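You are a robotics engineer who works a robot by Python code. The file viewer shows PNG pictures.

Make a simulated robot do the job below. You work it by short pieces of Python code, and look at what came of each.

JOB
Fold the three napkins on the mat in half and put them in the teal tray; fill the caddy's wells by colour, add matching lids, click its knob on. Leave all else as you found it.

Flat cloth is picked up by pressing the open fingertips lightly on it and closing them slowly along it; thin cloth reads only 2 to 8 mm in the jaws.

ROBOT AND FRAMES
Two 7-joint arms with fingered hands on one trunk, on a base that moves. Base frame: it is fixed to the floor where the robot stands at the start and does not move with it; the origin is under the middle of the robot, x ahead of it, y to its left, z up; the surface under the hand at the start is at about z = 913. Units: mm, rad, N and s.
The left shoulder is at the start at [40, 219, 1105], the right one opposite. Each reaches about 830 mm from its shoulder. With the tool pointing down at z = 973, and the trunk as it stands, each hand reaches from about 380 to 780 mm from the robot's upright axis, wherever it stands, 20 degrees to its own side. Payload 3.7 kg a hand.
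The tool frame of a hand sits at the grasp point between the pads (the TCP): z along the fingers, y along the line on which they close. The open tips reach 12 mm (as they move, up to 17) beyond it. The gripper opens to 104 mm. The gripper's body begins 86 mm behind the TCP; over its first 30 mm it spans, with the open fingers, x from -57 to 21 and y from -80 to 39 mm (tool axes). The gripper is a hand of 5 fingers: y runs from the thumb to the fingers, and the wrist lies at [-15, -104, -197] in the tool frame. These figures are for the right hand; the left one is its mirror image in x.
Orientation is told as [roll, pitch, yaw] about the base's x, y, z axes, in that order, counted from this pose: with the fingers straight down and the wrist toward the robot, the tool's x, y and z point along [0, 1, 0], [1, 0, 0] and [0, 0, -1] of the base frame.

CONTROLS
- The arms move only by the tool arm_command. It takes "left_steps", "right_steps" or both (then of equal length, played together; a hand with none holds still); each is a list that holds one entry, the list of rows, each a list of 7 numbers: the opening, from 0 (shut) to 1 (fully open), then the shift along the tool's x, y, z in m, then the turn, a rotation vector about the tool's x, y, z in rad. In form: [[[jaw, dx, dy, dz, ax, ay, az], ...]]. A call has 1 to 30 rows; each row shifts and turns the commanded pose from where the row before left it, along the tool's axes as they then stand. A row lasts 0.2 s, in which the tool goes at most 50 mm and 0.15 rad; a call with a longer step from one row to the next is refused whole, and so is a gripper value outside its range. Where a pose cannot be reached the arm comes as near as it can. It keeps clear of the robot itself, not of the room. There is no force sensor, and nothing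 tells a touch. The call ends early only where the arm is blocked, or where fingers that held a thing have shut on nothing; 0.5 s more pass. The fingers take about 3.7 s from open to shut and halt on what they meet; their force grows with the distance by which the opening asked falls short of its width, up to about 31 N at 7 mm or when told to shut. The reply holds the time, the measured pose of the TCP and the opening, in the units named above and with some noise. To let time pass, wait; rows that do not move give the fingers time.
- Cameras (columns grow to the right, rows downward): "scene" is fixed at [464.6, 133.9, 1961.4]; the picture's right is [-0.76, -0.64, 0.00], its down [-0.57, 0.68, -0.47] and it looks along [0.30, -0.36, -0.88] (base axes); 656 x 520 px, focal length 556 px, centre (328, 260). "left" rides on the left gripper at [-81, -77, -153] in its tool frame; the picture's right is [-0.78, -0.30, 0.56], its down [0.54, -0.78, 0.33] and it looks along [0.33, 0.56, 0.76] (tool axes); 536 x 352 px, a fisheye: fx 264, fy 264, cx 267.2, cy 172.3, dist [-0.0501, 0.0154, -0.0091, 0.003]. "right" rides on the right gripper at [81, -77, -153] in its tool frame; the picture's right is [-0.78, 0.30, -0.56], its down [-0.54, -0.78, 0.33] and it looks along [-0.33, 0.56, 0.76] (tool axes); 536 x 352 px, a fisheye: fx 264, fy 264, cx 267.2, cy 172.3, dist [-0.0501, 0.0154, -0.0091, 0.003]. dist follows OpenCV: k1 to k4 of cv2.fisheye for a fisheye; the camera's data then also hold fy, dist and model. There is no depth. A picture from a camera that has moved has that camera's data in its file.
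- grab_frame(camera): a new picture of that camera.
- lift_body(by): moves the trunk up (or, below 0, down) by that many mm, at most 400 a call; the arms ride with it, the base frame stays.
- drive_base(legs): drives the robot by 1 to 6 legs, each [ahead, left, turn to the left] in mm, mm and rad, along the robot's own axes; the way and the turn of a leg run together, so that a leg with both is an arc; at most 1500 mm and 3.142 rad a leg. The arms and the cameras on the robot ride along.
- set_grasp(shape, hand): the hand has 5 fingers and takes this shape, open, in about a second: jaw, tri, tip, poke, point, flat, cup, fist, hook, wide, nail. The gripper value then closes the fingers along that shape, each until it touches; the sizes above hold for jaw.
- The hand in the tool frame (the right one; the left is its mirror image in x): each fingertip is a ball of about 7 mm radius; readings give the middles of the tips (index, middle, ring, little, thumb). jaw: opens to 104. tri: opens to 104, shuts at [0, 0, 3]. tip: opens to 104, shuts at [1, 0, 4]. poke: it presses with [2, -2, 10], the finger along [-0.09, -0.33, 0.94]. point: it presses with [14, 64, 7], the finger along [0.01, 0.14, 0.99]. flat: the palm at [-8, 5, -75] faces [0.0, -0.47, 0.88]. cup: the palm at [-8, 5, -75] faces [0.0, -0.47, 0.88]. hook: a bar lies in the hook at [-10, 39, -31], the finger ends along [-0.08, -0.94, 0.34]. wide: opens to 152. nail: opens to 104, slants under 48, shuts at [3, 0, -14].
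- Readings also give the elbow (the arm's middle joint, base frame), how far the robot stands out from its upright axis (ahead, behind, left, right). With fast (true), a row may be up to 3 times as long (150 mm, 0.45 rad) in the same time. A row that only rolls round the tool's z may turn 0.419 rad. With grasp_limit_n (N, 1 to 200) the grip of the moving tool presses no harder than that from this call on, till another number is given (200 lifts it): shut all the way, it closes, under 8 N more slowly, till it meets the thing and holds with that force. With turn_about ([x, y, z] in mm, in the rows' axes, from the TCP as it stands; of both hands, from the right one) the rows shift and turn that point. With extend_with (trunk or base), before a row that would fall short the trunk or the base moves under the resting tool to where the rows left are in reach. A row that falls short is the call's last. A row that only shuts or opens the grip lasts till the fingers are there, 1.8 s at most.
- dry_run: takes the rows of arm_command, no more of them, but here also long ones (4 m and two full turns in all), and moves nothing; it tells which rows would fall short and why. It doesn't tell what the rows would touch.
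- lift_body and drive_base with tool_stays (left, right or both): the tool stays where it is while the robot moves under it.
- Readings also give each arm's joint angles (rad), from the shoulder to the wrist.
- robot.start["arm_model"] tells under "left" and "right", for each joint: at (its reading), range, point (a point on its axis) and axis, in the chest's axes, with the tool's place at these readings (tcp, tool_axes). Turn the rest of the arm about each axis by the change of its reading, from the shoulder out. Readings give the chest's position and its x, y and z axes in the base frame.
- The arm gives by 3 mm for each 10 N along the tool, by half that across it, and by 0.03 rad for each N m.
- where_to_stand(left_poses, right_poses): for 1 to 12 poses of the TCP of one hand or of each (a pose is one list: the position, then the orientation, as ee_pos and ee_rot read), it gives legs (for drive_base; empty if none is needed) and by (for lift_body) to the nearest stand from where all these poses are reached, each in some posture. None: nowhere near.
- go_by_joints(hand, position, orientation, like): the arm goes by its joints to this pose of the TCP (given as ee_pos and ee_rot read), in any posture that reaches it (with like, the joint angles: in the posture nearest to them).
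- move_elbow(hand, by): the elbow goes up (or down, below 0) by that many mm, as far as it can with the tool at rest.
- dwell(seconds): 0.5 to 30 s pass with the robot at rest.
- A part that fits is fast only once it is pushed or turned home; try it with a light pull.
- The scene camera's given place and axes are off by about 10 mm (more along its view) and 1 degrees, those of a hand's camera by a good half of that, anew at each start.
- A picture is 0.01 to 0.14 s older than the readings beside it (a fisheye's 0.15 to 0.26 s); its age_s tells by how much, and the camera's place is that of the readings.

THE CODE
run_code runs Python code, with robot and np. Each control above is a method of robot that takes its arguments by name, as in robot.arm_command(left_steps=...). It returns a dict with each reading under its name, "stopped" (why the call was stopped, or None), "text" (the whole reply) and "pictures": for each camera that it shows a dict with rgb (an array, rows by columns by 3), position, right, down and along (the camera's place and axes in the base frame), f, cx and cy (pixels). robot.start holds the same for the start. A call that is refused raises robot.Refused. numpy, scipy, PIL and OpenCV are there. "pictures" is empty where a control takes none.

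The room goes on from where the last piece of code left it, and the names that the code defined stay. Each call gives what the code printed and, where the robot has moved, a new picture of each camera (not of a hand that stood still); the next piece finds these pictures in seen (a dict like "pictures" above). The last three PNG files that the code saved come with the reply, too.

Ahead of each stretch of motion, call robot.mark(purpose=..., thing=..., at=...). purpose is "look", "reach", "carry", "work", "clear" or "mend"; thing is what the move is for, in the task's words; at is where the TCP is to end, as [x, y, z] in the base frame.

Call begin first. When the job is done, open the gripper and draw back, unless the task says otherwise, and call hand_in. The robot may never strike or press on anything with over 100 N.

Request:
begin()

```text
The code runs in /workdir/runs/start0.
time_s: 0.0
left_ee_pos: [494.1, 103.8, 1279.2]
left_ee_rot: [-0.007, 0.004, 0.002]
left_gripper_width: 103.7
left_shape: jaw
left_fingertips: [[-5.7, 58.3, 2.3], [10.7, 59.5, 4.2], [28.4, 59.7, -0.4], [42.7, 56.6, -18.8], [0.1, -59.9, 1.8]]
left_joint angles: [2.377, 0.403, -1.548, 1.243, 1.689, -1.696, 0.855]
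left_elbow: [247.1, 324.9, 1321.9]
right_ee_pos: [413.5, -268.1, 1386.5]
right_ee_rot: [-0.002, 0.002, 0.002]
right_gripper_width: 103.7
right_shape: jaw
right_fingertips: [[5.7, 58.3, 2.8], [-10.7, 59.4, 4.3], [-27.0, 59.0, -0.4], [-43.2, 56.5, -19.7], [-0.3, -59.0, 2.4]]
right_joint angles: [-0.354, 2.564, 1.236, 1.014, 1.976, -1.815, 0.403]
right_elbow: [142.0, -375.9, 1362.1]
trunk travel left (down, up): [-342.0, 129.0]
robot x, y, heading: [2.2, 2.7, 0.001]
stands out: [570.0, 380.0, 390.0, 450.0]
chest position: [1.4, -0.6, 1104.7]
chest axes: [[1.0, 0.0, -0.0013], [0.0, 1.0, 0.0006], [0.0013, -0.0006, 1.0]]
at 0 s; pictures: scene, right, left
```

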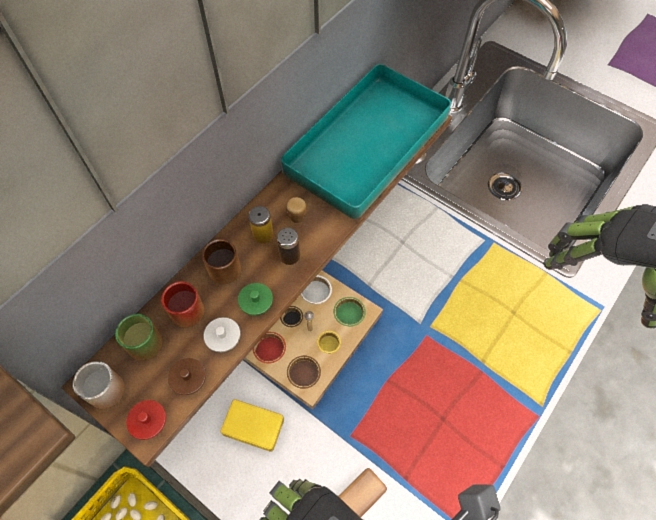

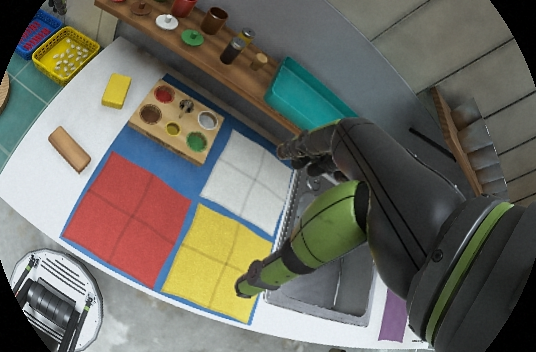

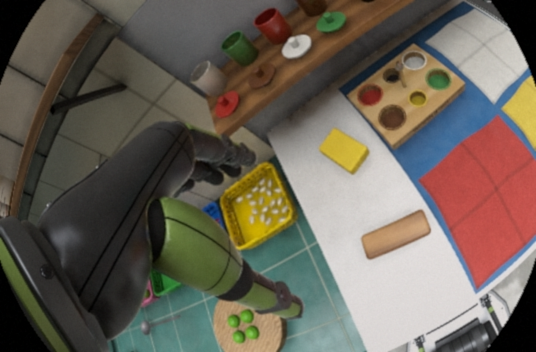

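```python
from PIL import Image
import cv2, json
S=robot.start
print(S.keys())
for k,v in S['pictures'].items():
    print(k,{a:(b if a!='rgb' else b.shape) for a,b in v.items()})
print(S['arm_model'])
def crop(p,box,scale,name):
    im=Image.fromarray(p['rgb'] if isinstance(p,dict) else p).crop(box)
    im=im.resize((int(im.width*scale),int(im.height*scale)),Image.BICUBIC); im.save(name); return im
sc=S['pictures']['scene']
crop(sc,(50,170,400,470),4,'a.png')
crop(S['pictures']['left'],(170,0,500,200),4,'b.png')
crop(S['pictures']['right'],(80,0,380,200),4,'c.png')
```

```text
dict_keys(['stopped', 'text', 'time_s', 'left_ee_pos', 'left_ee_rot', 'left_gripper_width', 'left_shape', 'left_fingertips', 'left_joint angles', 'left_elbow', 'right_ee_pos', 'right_ee_rot', 'right_gripper_width', 'right_shape', 'right_fingertips', 'right_joint angles', 'right_elbow', 'trunk travel left (down, up)', 'robot x, y, heading', 'stands out', 'chest position', 'chest axes', 'pictures', 'arm_model'])
scene {'position': array([ 464.6,  133.9, 1961.4]), 'right': array([-0.7642, -0.6449,  0.    ]), 'down': array([-0.5699,  0.6754, -0.468 ]), 'along': array([ 0.3018, -0.3576, -0.8837]), 'f': 555.7, 'cx': 328.0, 'cy': 260.0, 'age_s': 0.127, 'rgb': (520, 656, 3)}
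right {'position': array([ 337.1, -187.7, 1539.3]), 'right': array([ 0.299 , -0.775 ,  0.5567]), 'down': array([-0.7758, -0.5372, -0.3312]), 'along': array([ 0.5556, -0.3329, -0.7618]), 'f': 264.0, 'cx': 267.2, 'cy': 172.3, 'fy': 264.0, 'dist': array([-0.0501,  0.0154, -0.0091,  0.003 ]), 'model': 'fisheye', 'age_s': 0.213, 'rgb': (352, 536, 3)}
left {'position': array([ 417.8,   23.6, 1433. ]), 'right': array([-0.2971, -0.7795, -0.5514]), 'down': array([-0.7795,  0.5316, -0.3314]), 'along': array([ 0.5514,  0.3314, -0.7655]), 'f': 264.0, 'cx': 267.2, 'cy': 172.3, 'fy': 264.0, 'dist': array([-0.0501,  0.0154, -0.0091,  0.003 ]), 'model': 'fisheye', 'age_s': 0.201, 'rgb': (352, 536, 3)}
{'left': {'at': [2.37661, 0.403, -1.54863, 1.2425, 1.68896, -1.69681, 0.85451], 'range': [[-1.15192, 2.96706], [-0.40143, 2.56563], [-2.56563, 2.56563], [0.03491, 2.51327], [-2.86234, 2.86234], [-2.00713, 2.00713], [-3.00197, 3.00197]], 'point': [[38.6, 151.3, 0.5], [38.6, 219.8, 0.5], [99.1, 257.2, 63.7], [245.4, 325.9, 217.2], [297.7, 269.6, 274.4], [386.6, 121.5, 373.4], [419.6, 121.2, 329.5]], 'axis': [[0.0, -1.0, 0.0006], [-0.7224, 0.0004, 0.6915], [-0.6361, -0.3926, -0.6643], [0.7282, -0.0208, -0.6851], [-0.4465, 0.7439, -0.4973], [-0.6022, -0.6609, -0.4479], [-0.6005, 0.0052, 0.7996]], 'slides': [False, False, False, False, False, False, False], 'tcp': [490.7, 105.1, 176.1], 'tool_axes': [[-0.0014, 1.0, -0.0076], [1.0, 0.0014, -0.0017], [-0.0017, -0.0076, -1.0]]}, 'right': {'at': [-0.35343, 2.56406, 1.23622, 1.01351, 1.97606, -1.81514, 0.4023], 'range': [[-1.15192, 2.96706], [-0.40143, 2.56563], [-2.56563, 2.56563], [0.03491, 2.51327], [-2.86234, 2.86234], [-2.00713, 2.00713], [-3.00197, 3.00197]], 'point': [[38.6, -150.0, 0.7], [38.6, -218.5, 0.8], [66.1, -270.4, 75.6], [139.9, -375.7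, 257.7], [192.7, -357.4, 335.6], [305.2, -281.0, 481.0], [338.4, -281.1, 437.1]], 'axis': [[0.0, -1.0, 0.0006], [-0.9386, 0.0002, 0.3449], [0.289, -0.5454, 0.7868], [-0.8248, 0.2754, 0.4939], [0.5653, 0.3834, 0.7303], [0.3144, -0.9187, 0.239], [0.6032, -0.0011, -0.7976]], 'slides': [False, False, False, False, False, False, False], 'tcp': [410.0, -266.4, 283.9], 'tool_axes': [[-0.0023, 1.0, -0.003], [1.0, 0.0023, 0.0017], [0.0017, -0.003, -1.0]]}}
at 0 s; pictures: a.png, b.png, c.png
```

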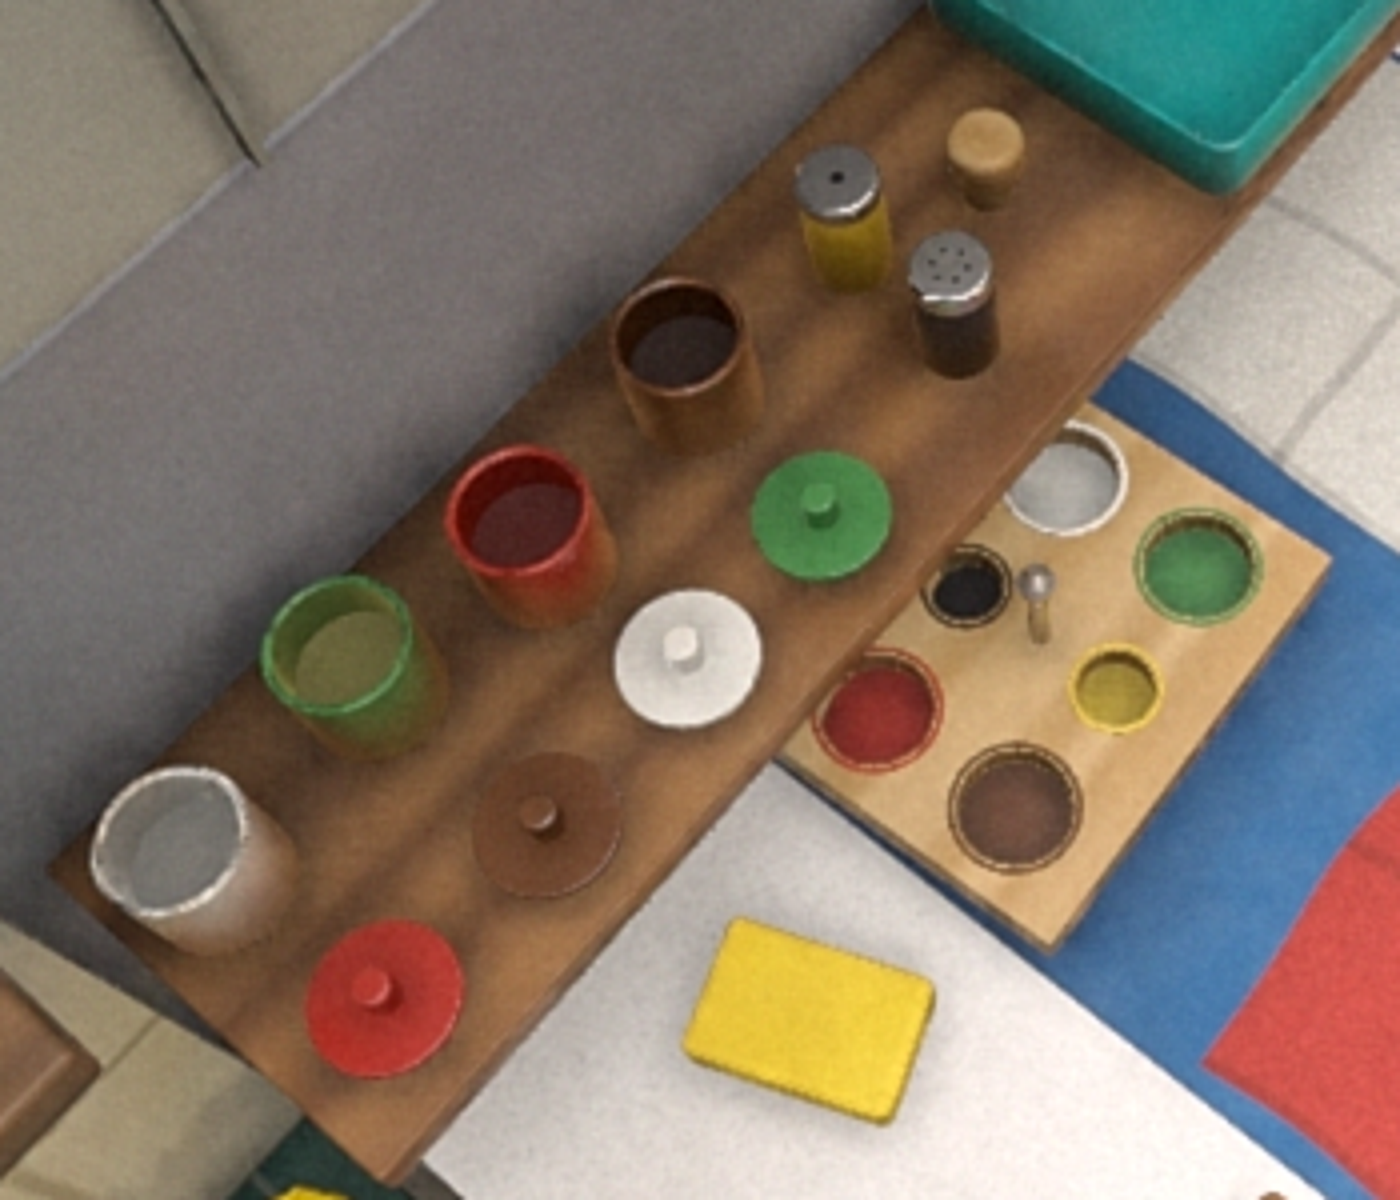

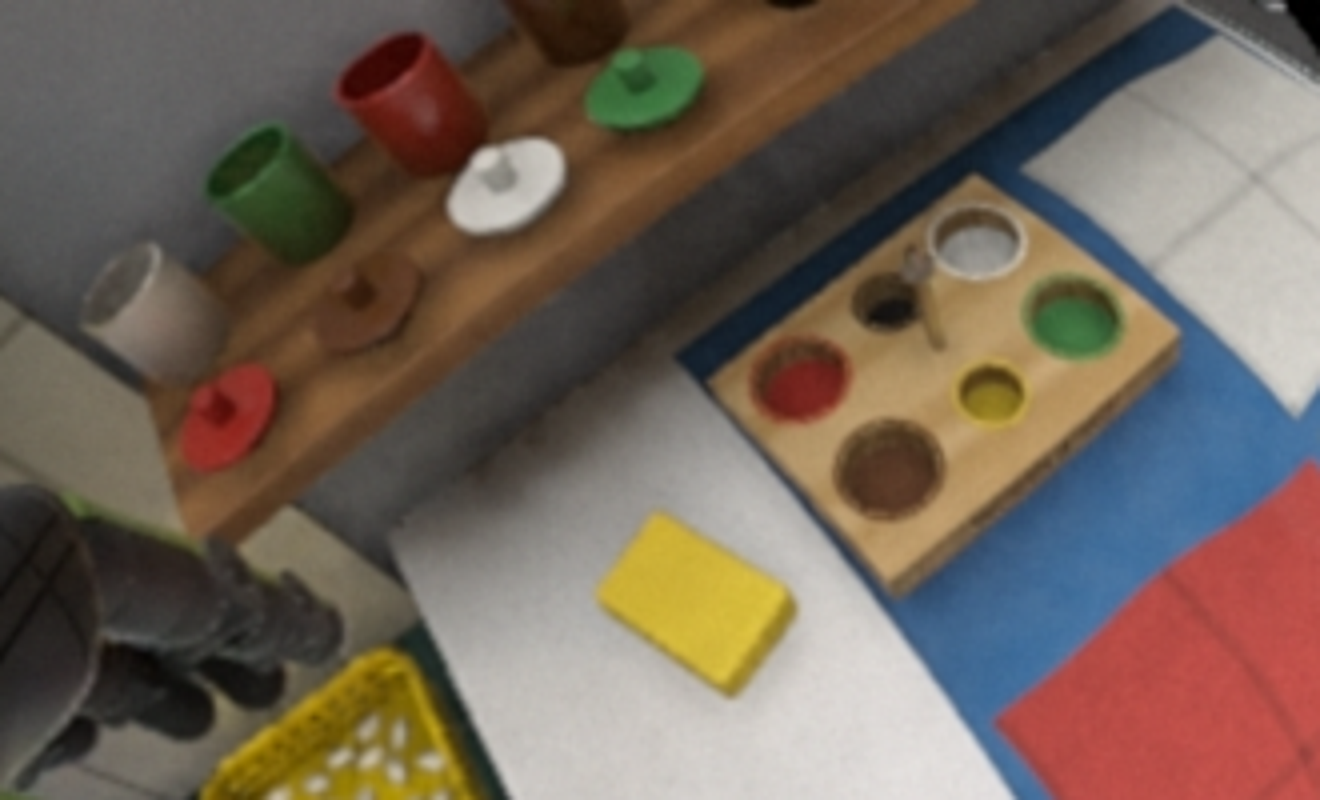

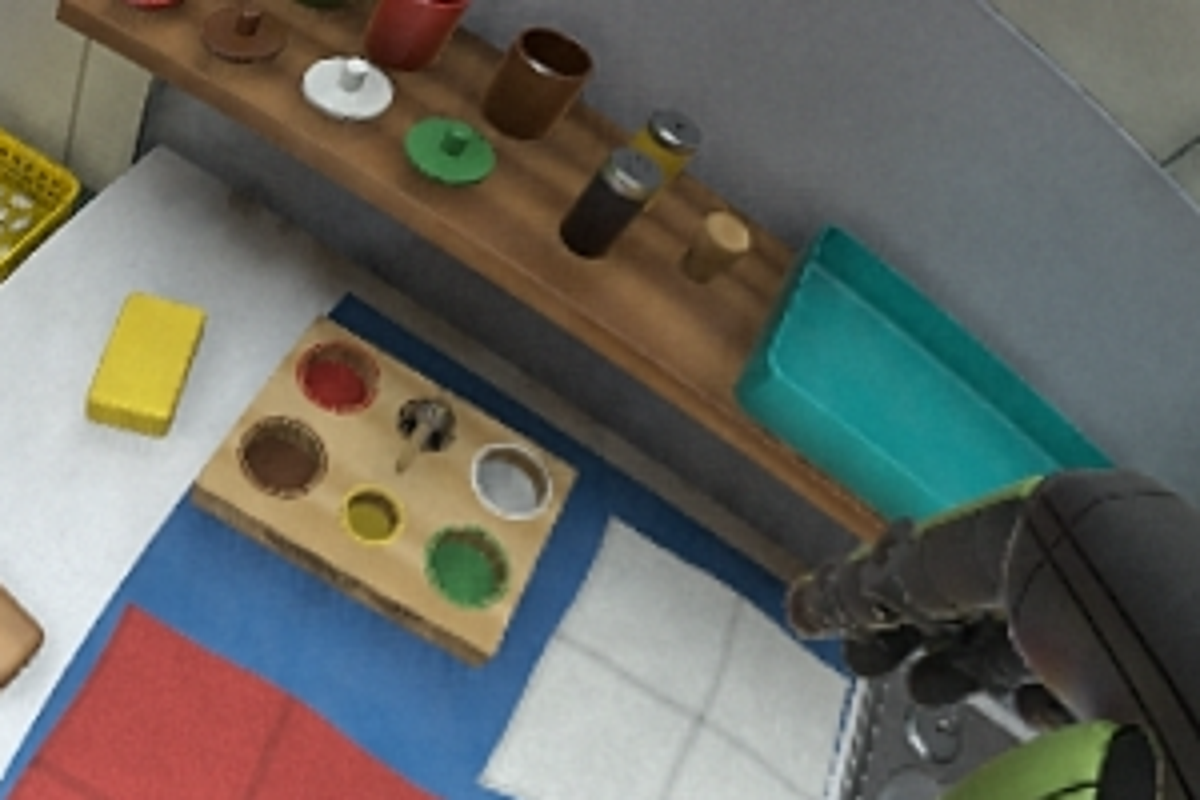

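```python
from scipy.spatial.transform import Rotation as Rot
from scipy.optimize import least_squares
def avg(cam,n=8):
    ps=[robot.grab_frame(camera=cam) for i in range(n)]
    p=dict(ps[-1]['pictures'][cam])
    p['rgb']=np.mean([q['pictures'][cam]['rgb'].astype(float) for q in ps],0).round().astype(np.uint8)
    for k in ('position','right','down','along'):
        p[k]=np.mean([q['pictures'][cam][k] for q in ps],0)
    p['cam']=cam
    p['rd']={k:v for k,v in ps[-1].items() if k not in('pictures','text')}
    for h in ('left','right'):
        p['rd'][h+'_ee_pos']=np.mean([q[h+'_ee_pos'] for q in ps],0) if h+'_ee_pos' in ps[-1] else None
    return p
r=robot.grab_frame(camera='scene'); print(r['text'])
P0={c:avg(c) for c in ('scene','left','right')}
print(P0['scene']['rd'])
crop(P0['scene'],(0,0,656,520),2.2,'a.png')
crop(P0['left'],(0,0,536,352),2.6,'b.png')
crop(P0['right'],(0,0,536,352),2.6,'c.png')
```

```text
taken
{'stopped': None, 'taken': '', 'left_ee_pos': None, 'right_ee_pos': None}
at 0 s; pictures: a.png, b.png, c.png
```

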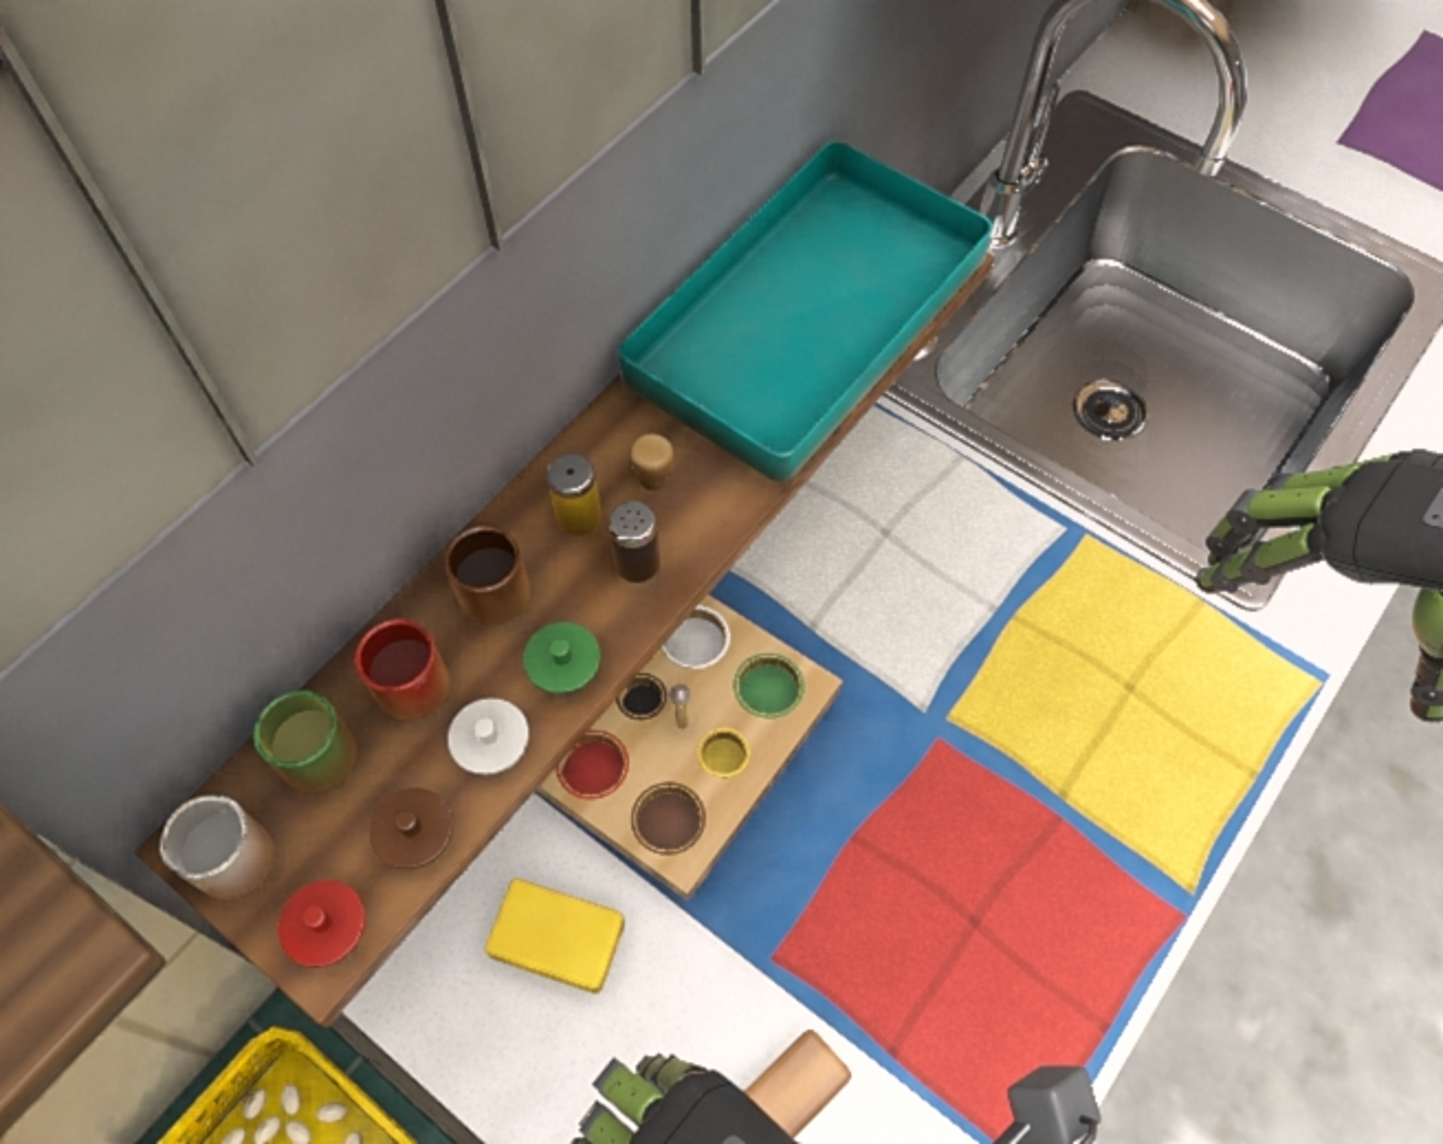

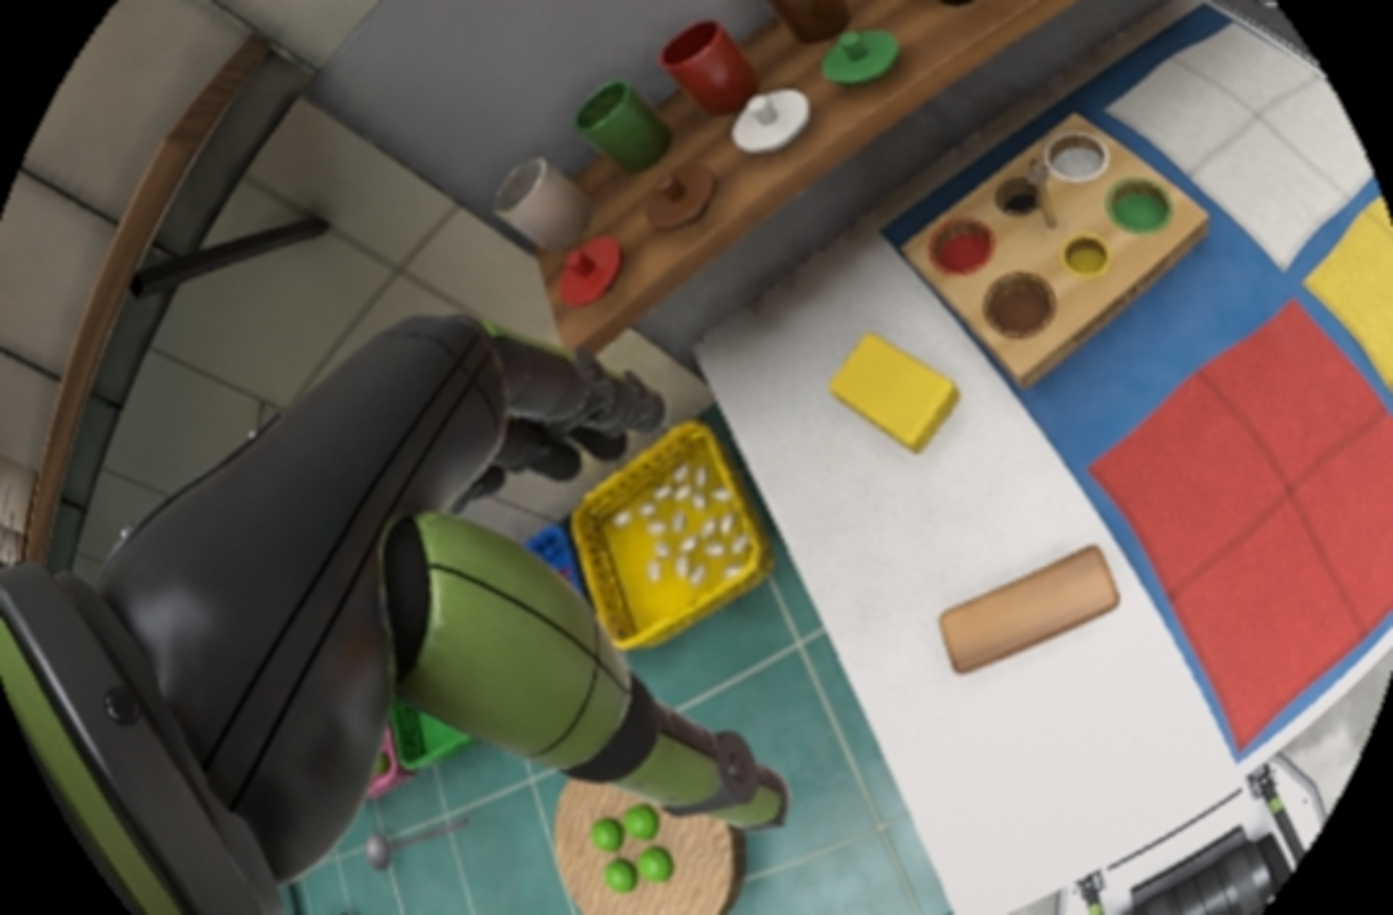

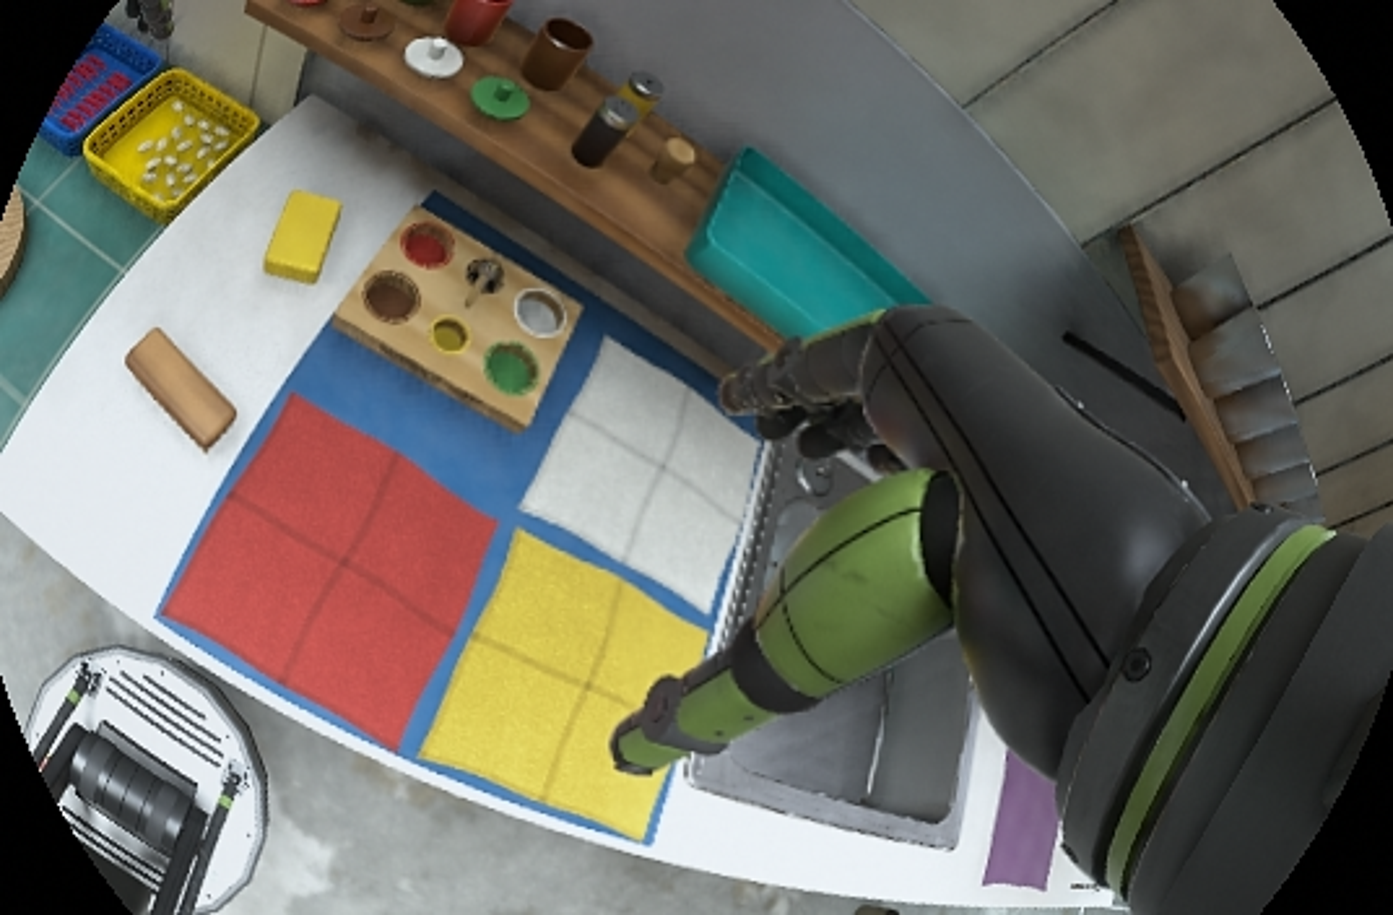

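```python
from PIL import ImageDraw
def camR(p): return np.stack([p['right'],p['down'],p['along']],1)
def ray_c(p,uv):
    u,v=uv
    x=(u-p['cx'])/p['f']; y=(v-p['cy'])/p.get('fy',p['f'])
    if p.get('model')=='fisheye':
        td=np.hypot(x,y); k=p['dist']; t=td
        for i in range(20):
            t=t-(t*(1+k[0]*t**2+k[1]*t**4+k[2]*t**6+k[3]*t**8)-td)/(1+3*k[0]*t**2+5*k[1]*t**4+7*k[2]*t**6+9*k[3]*t**8)
        if td<1e-9: return np.array([0,0,1.])
        return np.array([np.sin(t)*x/td,np.sin(t)*y/td,np.cos(t)])
    d=np.array([x,y,1.]); return d/np.linalg.norm(d)
def ray(p,uv):
    d=camR(p)@ray_c(p,uv); return np.array(p['position'],float),d/np.linalg.norm(d)
def proj(p,X):
    X=np.asarray(X,float); c=(X-p['position'])@camR(p)
    if p.get('model')=='fisheye':
        r=np.hypot(c[...,0],c[...,1]); t=np.arctan2(r,c[...,2]); k=p['dist']
        td=t*(1+k[0]*t**2+k[1]*t**4+k[2]*t**6+k[3]*t**8); s=td/np.maximum(r,1e-9)
        return np.stack([p['cx']+p['f']*s*c[...,0],p['cy']+p['f']*s*c[...,1]],-1)
    return np.stack([p['cx']+p['f']*c[...,0]/c[...,2],p['cy']+p['f']*c[...,1]/c[...,2]],-1)
def onz(p,uv,z):
    o,d=ray(p,uv); return o+d*(z-o[2])/d[2]
def tri(obs):
    A=np.zeros((3,3));b=np.zeros(3)
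    for p,uv in obs:
        o,d=ray(p,uv); M=np.eye(3)-np.outer(d,d); A+=M;b+=M@o
    X=np.linalg.solve(A,b)
    return X,[np.round(proj(p,X)-uv,1) for p,uv in obs]
def zoom(p,box,scale,name,step=10,pts=None,gain=1.0):
    a=p['rgb'] if isinstance(p,dict) else p
    if gain!=1: a=np.clip(255*(a/255.)**(1/gain),0,255).astype(np.uint8)
    im=Image.fromarray(a).crop(box); im=im.resize((int(im.width*scale),int(im.height*scale)),Image.BICUBIC)
    d=ImageDraw.Draw(im)
    if step:
      for x in range((box[0]//step+1)*step,box[2],step):
        X=(x-box[0])*scale; d.line([X,0,X,8],fill=(255,255,0)); d.text((X-8,9),str(x),fill=(255,255,0))
      for y in range((box[1]//step+1)*step,box[3],step):
        Y=(y-box[1])*scale; d.line([0,Y,8,Y],fill=(255,255,0)); d.text((10,Y-5),str(y),fill=(255,255,0))
    if pts is not None:
        for u,v in np.reshape(pts,(-1,2)):
            X=(u-box[0])*scale;Y=(v-box[1])*scale
            d.ellipse([X-1.5,Y-1.5,X+1.5,Y+1.5],fill=(255,0,255))
    im.save(name)
np.set_printoptions(precision=1,suppress=True,linewidth=170)
sc,lf,rt=P0['scene'],P0['left'],P0['right']
s=lambda x,y:(x/2.2,y/2.2); h=lambda x,y:(x/2.6,y/2.6)
M={
'red_FL':[(sc,s(772,958)),(lf,h(1088,469)),(rt,h(292,393))],
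'red_FR':[(sc,s(939,738)),(lf,h(1295,298)),(rt,h(498,521))],
'red_NR':[(sc,s(1186,916)),(rt,h(398,750))],
'red_NL':[(lf,h(1239,751)),(rt,h(161,613))],
'red_C':[(sc,s(975,922)),(lf,h(1290,492)),(rt,h(345,562))],
'yel_FL':[(sc,s(946,719)),(lf,h(1304,283)),(rt,h(517,528))],
'yel_FR':[(sc,s(1086,534)),(rt,h(710,633))],
'yel_NR':[(sc,s(1322,679)),(rt,h(644,841))],
'yel_NL':[(sc,s(1195,892)),(rt,h(419,758))],
'yel_C':[(sc,s(1130,686)),(rt,h(588,686))],
'wh_NL':[(sc,s(926,711)),(lf,h(1285,269)),(rt,h(520,510))],
'wh_NR':[(sc,s(1066,528)),(rt,h(709,616))],
'wh_FL':[(lf,h(1105,110)),(rt,h(605,336))],
'wh_C':[(sc,s(886,533)),(lf,h(1257,115)),(rt,h(661,467))],
'w_red':[(sc,s(593,765)),(lf,h(962,246)),(rt,h(427,244))],
'w_brn':[(sc,s(668,818)),(lf,h(1020,304)),(rt,h(391,295))],
'w_yel':[(sc,s(724,752)),(lf,h(1085,255)),(rt,h(450,334))],
'w_grn':[(sc,s(769,685)),(lf,h(1140,205)),(rt,h(511,368))],
'w_wht':[(sc,s(696,636)),(lf,h(1077,157)),(rt,h(539,312))],
'w_blk':[(sc,s(641,696)),(lf,h(1018,196)),(rt,h(484,275))],
'post':[(sc,s(680,693)),(lf,h(1038,172))],
'cad_NR':[(sc,s(843,682)),(lf,h(1209,215)),(rt,h(526,420))],
'lid_grn':[(sc,s(560,648)),(lf,h(850,39)),(rt,h(508,85))],
'lid_wht':[(sc,s(485,727)),(lf,h(759,102)),(rt,h(440,44))],
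'lid_brn':[(sc,s(406,819)),(lf,h(667,181)),(rt,h(371,10))],
'lid_red':[(sc,s(314,916)),(lf,h(574,258))],
'cup_brn':[(sc,s(484,558)),(rt,h(568,34))],
'cup_red':[(sc,s(395,654)),(lf,h(690,44))],
'cup_grn':[(sc,s(296,729)),(lf,h(603,107))],
'cup_wht':[(sc,s(205,836)),(lf,h(522,186))],
'sh_yel':[(sc,s(571,472)),(rt,h(646,83))],
'sh_blk':[(sc,s(633,519)),(rt,h(620,110))],
'knob':[(sc,s(651,452)),(rt,h(681,151))],
'tray_FL':[(sc,s(620,352)),(rt,h(749,148))],
'shelf_NL':[(sc,s(326,1019)),(lf,h(560,325)),(rt,h(246,2))],
'cnt_FL':[(lf,h(695,347)),(rt,h(312,95))],
'mat_FL':[(lf,h(882,232)),(rt,h(435,190))],
'mat_NR':[(sc,s(1328,676)),(rt,h(651,846))],
'mat_NL':[(lf,h(1238,762)),(rt,h(154,616))],
}
for k,o in M.items():
    X,e=tri(o); print(k,X,e)
```

```text
red_FL [563.7 -46.6 924.6] [array([-0.5, -6.7]), array([-0.8,  0.9]), array([-3.5,  1.3])]
red_FR [ 563.9 -279.9  950.1] [array([ 0.2, -4.3]), array([-0.2, -0.2]), array([-3.4,  0.7])]
red_NR [ 326.8 -285.8  947.4] [array([-3.1, -7.2]), array([-4.8,  2.8])]
red_NL [324.4 -54.6 934.2] [array([ 0.2, -3.3]), array([-2. ,  1.3])]
red_C [ 453.3 -174.6  937.5] [array([-1.2, -6.8]), array([-0.5,  0.2]), array([-4.5,  1.9])]
yel_FL [ 569.2 -299.5  947.6] [array([ 0.4, -4.1]), array([-0.2, -0.2]), array([-3.3,  0.6])]
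yel_FR [ 569.9 -520.4  971.9] [array([ 0.8, -1.7]), array([-1.4, -0.1])]
yel_NR [ 344.4 -477.4 1051.1] [array([ 0.8, -2.6]), array([-2.4,  0. ])]
yel_NL [ 330.4 -304.5  953.3] [array([-2.6, -6.3]), array([-4.3,  2.4])]
yel_C [ 460.5 -412.5  979.9] [array([ 0.5, -3.3]), array([-2.8,  0.3])]
wh_NL [ 587.8 -294.5  946.7] [array([ 0.2, -4.2]), array([0.2, 0.3]), array([-3.1,  0.3])]
wh_NR [ 588.2 -516.4  967.1] [array([ 0.7, -1.5]), array([-1.2, -0.1])]
wh_FL [ 838.6 -297.3  930.7] [array([-0.1, -0.2]), array([-0.1,  0.2])]
wh_C [ 720.  -413.6  947.4] [array([ 0.4, -1.6]), array([0.2, 0. ]), array([-1.3, -0. ])]
w_red [776.8 -67.1 956.2] [array([ 1. , -5.1]), array([-0.6,  1.1]), array([-2.4,  0.2])]
w_brn [696.8 -73.4 958.2] [array([ 0.8, -5.5]), array([-0.9,  0.9]), array([-2.9,  0.6])]
w_yel [ 697.2 -146.4  961.7] [array([ 0.5, -4.8]), array([-0.2,  0.6]), array([-3. ,  0.3])]
w_grn [ 704.2 -217.7  964.9] [array([ 1. , -3.8]), array([-0.4,  0.5]), array([-2.4,  0.1])]
w_wht [ 784.5 -211.9  961.7] [array([ 0.8, -2.9]), array([-0.4,  0.2]), array([-1.9,  0.2])]
w_blk [ 785.5 -139.1  959.1] [array([ 1.1, -4. ]), array([-0.4,  0.9]), array([-2. , -0.1])]
post [ 733.  -136.5 1039.2] [array([ 1.7, -1.3]), array([-1.6,  0.9])]
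cad_NR [ 653.5 -254.8  979.8] [array([ 0.4, -3.4]), array([-0.4, -0.7]), array([-3. ,  0.8])]
lid_grn [ 779.5  -67.1 1190.5] [array([ 0.8, -4.7]), array([0.9, 1.2]), array([-2.7, -0.7])]
lid_wht [ 779.3    6.  1188.6] [array([ 0.9, -5.7]), array([0.9, 1.9]), array([-2.7, -0.9])]
lid_brn [ 776.2   83.4 1183.7] [array([ 0.5, -6.4]), array([1.1, 2.1]), array([-2.7, -0.9])]
lid_red [ 768.   164.9 1191. ] [array([ 1.5, -4.1]), array([-1.7,  2.9])]
cup_brn [ 855.6  -73.9 1215.4] [array([ 0.5, -2.8]), array([-2. ,  0.1])]
cup_red [ 842.8   17.3 1222.6] [array([ 1.5, -1.9]), array([-1.3,  1.4])]
cup_grn [ 854.9   93.1 1219.3] [array([ 1.7, -2.7]), array([-1.4,  1.9])]
cup_wht [ 846.   174.6 1217.8] [array([ 1.8, -4. ]), array([-1.6,  2.6])]
sh_yel [ 852.3 -159.4 1223.5] [array([ 0.4, -1.4]), array([-1., -0.])]
sh_blk [ 792.1 -159.1 1224.8] [array([ 0.4, -1.8]), array([-1.4, -0. ])]
knob [ 831.1 -220.5 1201.2] [array([ 0.6, -2. ]), array([-1.5, -0.1])]
tray_FL [ 911.1 -273.6 1200.5] [array([ 0.5, -1.2]), array([-0.9, -0.1])]
shelf_NL [ 730.6  195.6 1169.5] [array([  1.6, -12.1]), array([2.9, 8.3]), array([-1.2, -3.8])]
cnt_FL [919.7 213.1 895.9] [array([-0.3, -0.4]), array([-0.2,  0.4])]
mat_FL [884.2 -24.9 914.3] [array([-0.6, -0.8]), array([-0.5,  0.7])]
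mat_NR [ 342.1 -482.9 1052.8] [array([ 1.2, -3.1]), array([-2.8, -0.1])]
mat_NL [318.2 -50.6 937.1] [array([ 0.2, -3.4]), array([-2.1,  1.3])]
at 0 s; pictures: none, as the robot has not moved
```

```python
def adj(p,x):
    # x: rotvec (camera axes), translation (camera axes)
    q=dict(p); R0=camR(p); U,_,Vt=np.linalg.svd(R0); R0=U@Vt
    R=R0@Rot.from_rotvec(x[:3]).as_matrix()
    q['right'],q['down'],q['along']=R[:,0],R[:,1],R[:,2]; q['position']=p['position']+R0@x[3:6]; return q
M.pop('shelf_NL',None)
names=list(M); cams=['scene','left','right']
zc={k:917 for k in names if k[:3] in('red','yel','wh_')}; zc.update({k:915 for k in names if k[:3]=='mat'}); zc['cnt_FL']=913
groups=[[k for k in names if k.startswith(g)] for g in ('w_','lid_','cup_')]
def res(v):
    C={c:adj(P0[c],v[6*i:6*i+6]) for i,c in enumerate(cams)}
    X=v[18:].reshape(-1,3); r=[]
    for i,k in enumerate(names):
        for p,uv in M[k]: r+=list((proj(C[p['cam']],X[i])-uv)/0.6)
        if k in zc: r.append((X[i,2]-zc[k])/2)
    for g in groups:
        z=np.array([X[names.index(k),2] for k in g]); r+=list((z-z.mean())/1)
    r+=list(v[0:3]/0.017)+list(v[3:6]/[10,10,15])
    for i in (1,2): r+=list(v[6*i:6*i+3]/0.011)+list(v[6*i+3:6*i+6]/6)
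    return np.array(r)
v0=np.r_[np.zeros(18),np.concatenate([tri(M[k])[0] for k in names])]
o=least_squares(res,v0,loss='soft_l1',x_scale='jac')
print(o.cost,len(o.fun))
CAL={c:o.x[6*i:6*i+6] for i,c in enumerate(cams)}
for c in cams: print(c,np.degrees(CAL[c][:3]).round(2).tolist(),CAL[c][3:])
C0={c:adj(P0[c],CAL[c]) for c in cams}
W={k:o.x[18+3*i:21+3*i] for i,k in enumerate(names)}
for k in names: print(k,W[k],[np.round(proj(C0[p['cam']],W[k])-uv,1) for p,uv in M[k]])
```

```text
15.599898605613443 234
scene [0.35, 0.22, -0.26] [-11.9  -3.8  14. ]
left [0.13, -0.53, -0.02] [1.8 0.6 5.8]
right [0.13, -0.13, -0.01] [ 1.1  3.1 -9.9]
red_FL [570.8 -45.7 916.7] [array([-0. ,  0.2]), array([ 0.2, -0.1]), array([-0. , -0.2])]
red_FR [ 577.8 -290.9  917.7] [array([-0. , -0.1]), array([-0.3,  0.1]), array([0. , 0.4])]
red_NR [ 329.3 -296.7  917.1] [array([-0.2, -0.4]), array([-0.6,  0.4])]
red_NL [322.3 -49.8 916.8] [array([0.1, 0.1]), array([ 0. , -0.1])]
red_C [ 460.4 -178.   916.7] [array([-0.,  0.]), array([ 0.1, -0.4]), array([-0.5,  0.1])]
yel_FL [ 583.1 -310.7  916.9] [array([ 0.3, -0.1]), array([-0.4, -0.1]), array([-0.2,  0. ])]
yel_FR [ 590.8 -557.7  916.7] [array([ 0.2, -0.1]), array([-0.2, -0.3])]
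yel_NR [ 342.5 -566.1  917. ] [array([-0. ,  0.2]), array([ 0.2, -0. ])]
yel_NL [ 333.1 -318.5  917.2] [array([-0.1,  0.1]), array([0.1, 0.1])]
yel_C [ 473.5 -445.4  917. ] [array([-0. ,  0.2]), array([ 0.2, -0. ])]
wh_NL [ 602.1 -305.   917.1] [array([-0. , -0.3]), array([0.2, 0.4]), array([-0.1, -0.2])]
wh_NR [ 609.3 -550.4  916.7] [array([0.2, 0.1]), array([ 0.1, -0.3])]
wh_FL [ 850.8 -297.8  916.9] [array([0.2, 0.1]), array([ 0.1, -0.2])]
wh_C [ 740.7 -430.   917.2] [array([-0.2,  0.2]), array([0.2, 0.2]), array([ 0.5, -0.1])]
w_red [787.2 -66.  947.3] [array([-0.1, -0.1]), array([0. , 0.3]), array([0.1, 0. ])]
w_brn [707.1 -72.7 947.3] [array([ 0., -0.]), array([-0.2,  0. ]), array([0.1, 0.2])]
w_yel [ 709.3 -147.6  947.2] [array([-0.2, -0.1]), array([ 0.3, -0. ]), array([-0.2, -0. ])]
w_grn [ 718.5 -221.5  947.1] [array([0.2, 0.1]), array([-0.1, -0. ]), array([ 0.2, -0.3])]
w_wht [ 799.  -214.7  947.1] [array([-0.1,  0.6]), array([ 0.1, -0.4]), array([0.3, 0. ])]
w_blk [ 798.2 -139.7  947.2] [array([-0. ,  0.1]), array([0.1, 0.2]), array([ 0.4, -0.2])]
post [ 754.3 -144.6 1014.4] [array([ 0.1, -0.1]), array([-0.1,  0.1])]
cad_NR [ 668.7 -262.2  956.1] [array([-0.1,  0.3]), array([-0.2, -0.8]), array([-0.1,  0.8])]
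lid_grn [ 789.1  -65.3 1186.1] [array([-0. , -0.2]), array([ 0. , -0.1]), array([-0.6,  0.1])]
lid_wht [ 786.9    8.5 1186.3] [array([ 0. , -0.3]), array([0.1, 0.4]), array([-0.1, -0.1])]
lid_brn [ 780.2   85.4 1185.6] [array([0.2, 0.1]), array([-0.1, -0. ]), array([ 0.1, -0.6])]
lid_red [ 778.1  164.2 1186.3] [array([-0.1,  0.1]), array([0.2, 0. ])]
cup_brn [ 863.6  -72.4 1215.8] [array([-0.1,  0. ]), array([0. , 0.3])]
cup_red [ 856.4   16.3 1215.7] [array([-0.1,  0.1]), array([ 0.2, -0.1])]
cup_grn [ 865.4   92.7 1215.4] [array([0. , 0.1]), array([-0.1, -0.2])]
cup_wht [ 854.3  173.9 1215.5] [array([ 0.1, -0.2]), array([-0.2,  0.2])]
sh_yel [ 862.6 -158.8 1222.6] [array([-0.1,  0.3]), array([0.6, 0. ])]
sh_blk [ 803.5 -158.8 1222.2] [array([-0.1,  0.3]), array([0.6, 0. ])]
knob [ 844.1 -221.3 1196.5] [array([ 0.1, -0.2]), array([-0.4, -0. ])]
tray_FL [ 924.3 -274.9 1196.5] [array([ 0.1, -0.2]), array([-0.4, -0. ])]
cnt_FL [905.8 211.4 913.1] [array([-0. ,  0.1]), array([0.1, 0. ])]
mat_FL [884.6 -19.5 915. ] [array([-0.2, -0.3]), array([-0.2,  0.4])]
mat_NR [ 339.5 -575.1  914.9] [array([ 0.2, -0.3]), array([-0.5, -0.2])]
mat_NL [315.5 -45.7 915.5] [array([-0.3,  0. ]), array([0.2, 0.2])]
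at 0 s; pictures: none, as the robot has not moved
```

```python
def ortho(p,z,xr,yr,s,name=None,grid=50,gain=1.0,pts=None):
    xs=xr[1]-(np.arange(int((xr[1]-xr[0])*s))+.5)/s; ys=yr[1]-(np.arange(int((yr[1]-yr[0])*s))+.5)/s
    XX,YY=np.meshgrid(xs,ys,indexing='ij'); G=np.stack([XX,YY,np.full_like(XX,z)],-1)
    uv=(proj(p,G)-0.5).astype(np.float32)
    a=cv2.remap(p['rgb'],uv[...,0],uv[...,1],cv2.INTER_CUBIC)
    if gain!=1: a=np.clip(255*(a/255.)**(1/gain),0,255).astype(np.uint8)
    if name is None: return a
    im=Image.fromarray(a); d=ImageDraw.Draw(im,'RGBA')
    if grid:
      for x in range(int(np.ceil(xr[0]/grid))*grid,int(xr[1])+1,grid):
        Y=(xr[1]-x)*s; d.line([0,Y,im.width,Y],fill=(255,255,255,70)); d.text((2,Y+1),str(x),fill=(255,0,255))
      for y in range(int(np.ceil(yr[0]/grid))*grid,int(yr[1])+1,grid):
        X=(yr[1]-y)*s; d.line([X,0,X,im.height],fill=(255,255,255,70)); d.text((X+2,2),str(y),fill=(255,0,255))
    if pts is not None:
        for q in pts:
            X=(yr[1]-q[1])*s;Y=(xr[1]-q[0])*s; d.ellipse([X-2,Y-2,X+2,Y+2],fill=(255,0,255))
    if name!='im': im.save(name)
    return im
SC=C0['scene']
ortho(C0['right'],916,(280,950),(-700,250),1.5,'a.png')
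ortho(SC,1160,(700,980),(-650,250),1.7,'b.png')
print('shelf',[tri([(SC,s(326,1019)),(C0['left'],h(560,325))]),tri([(SC,s(137,853)),(C0['left'],h(540,252))])])
zoom(SC,(230,170,330,280),11,'c.png')
```

```text
shelf [(array([ 730.7,  194. , 1184.2]), [array([ 1.4, -5.2]), array([-1.8,  3.6])]), (array([ 920.6,  224.7, 1125. ]), [array([-2.3,  6.5]), array([ 1.9, -3.8])])]
at 0 s; pictures: a.png, b.png, c.png
```

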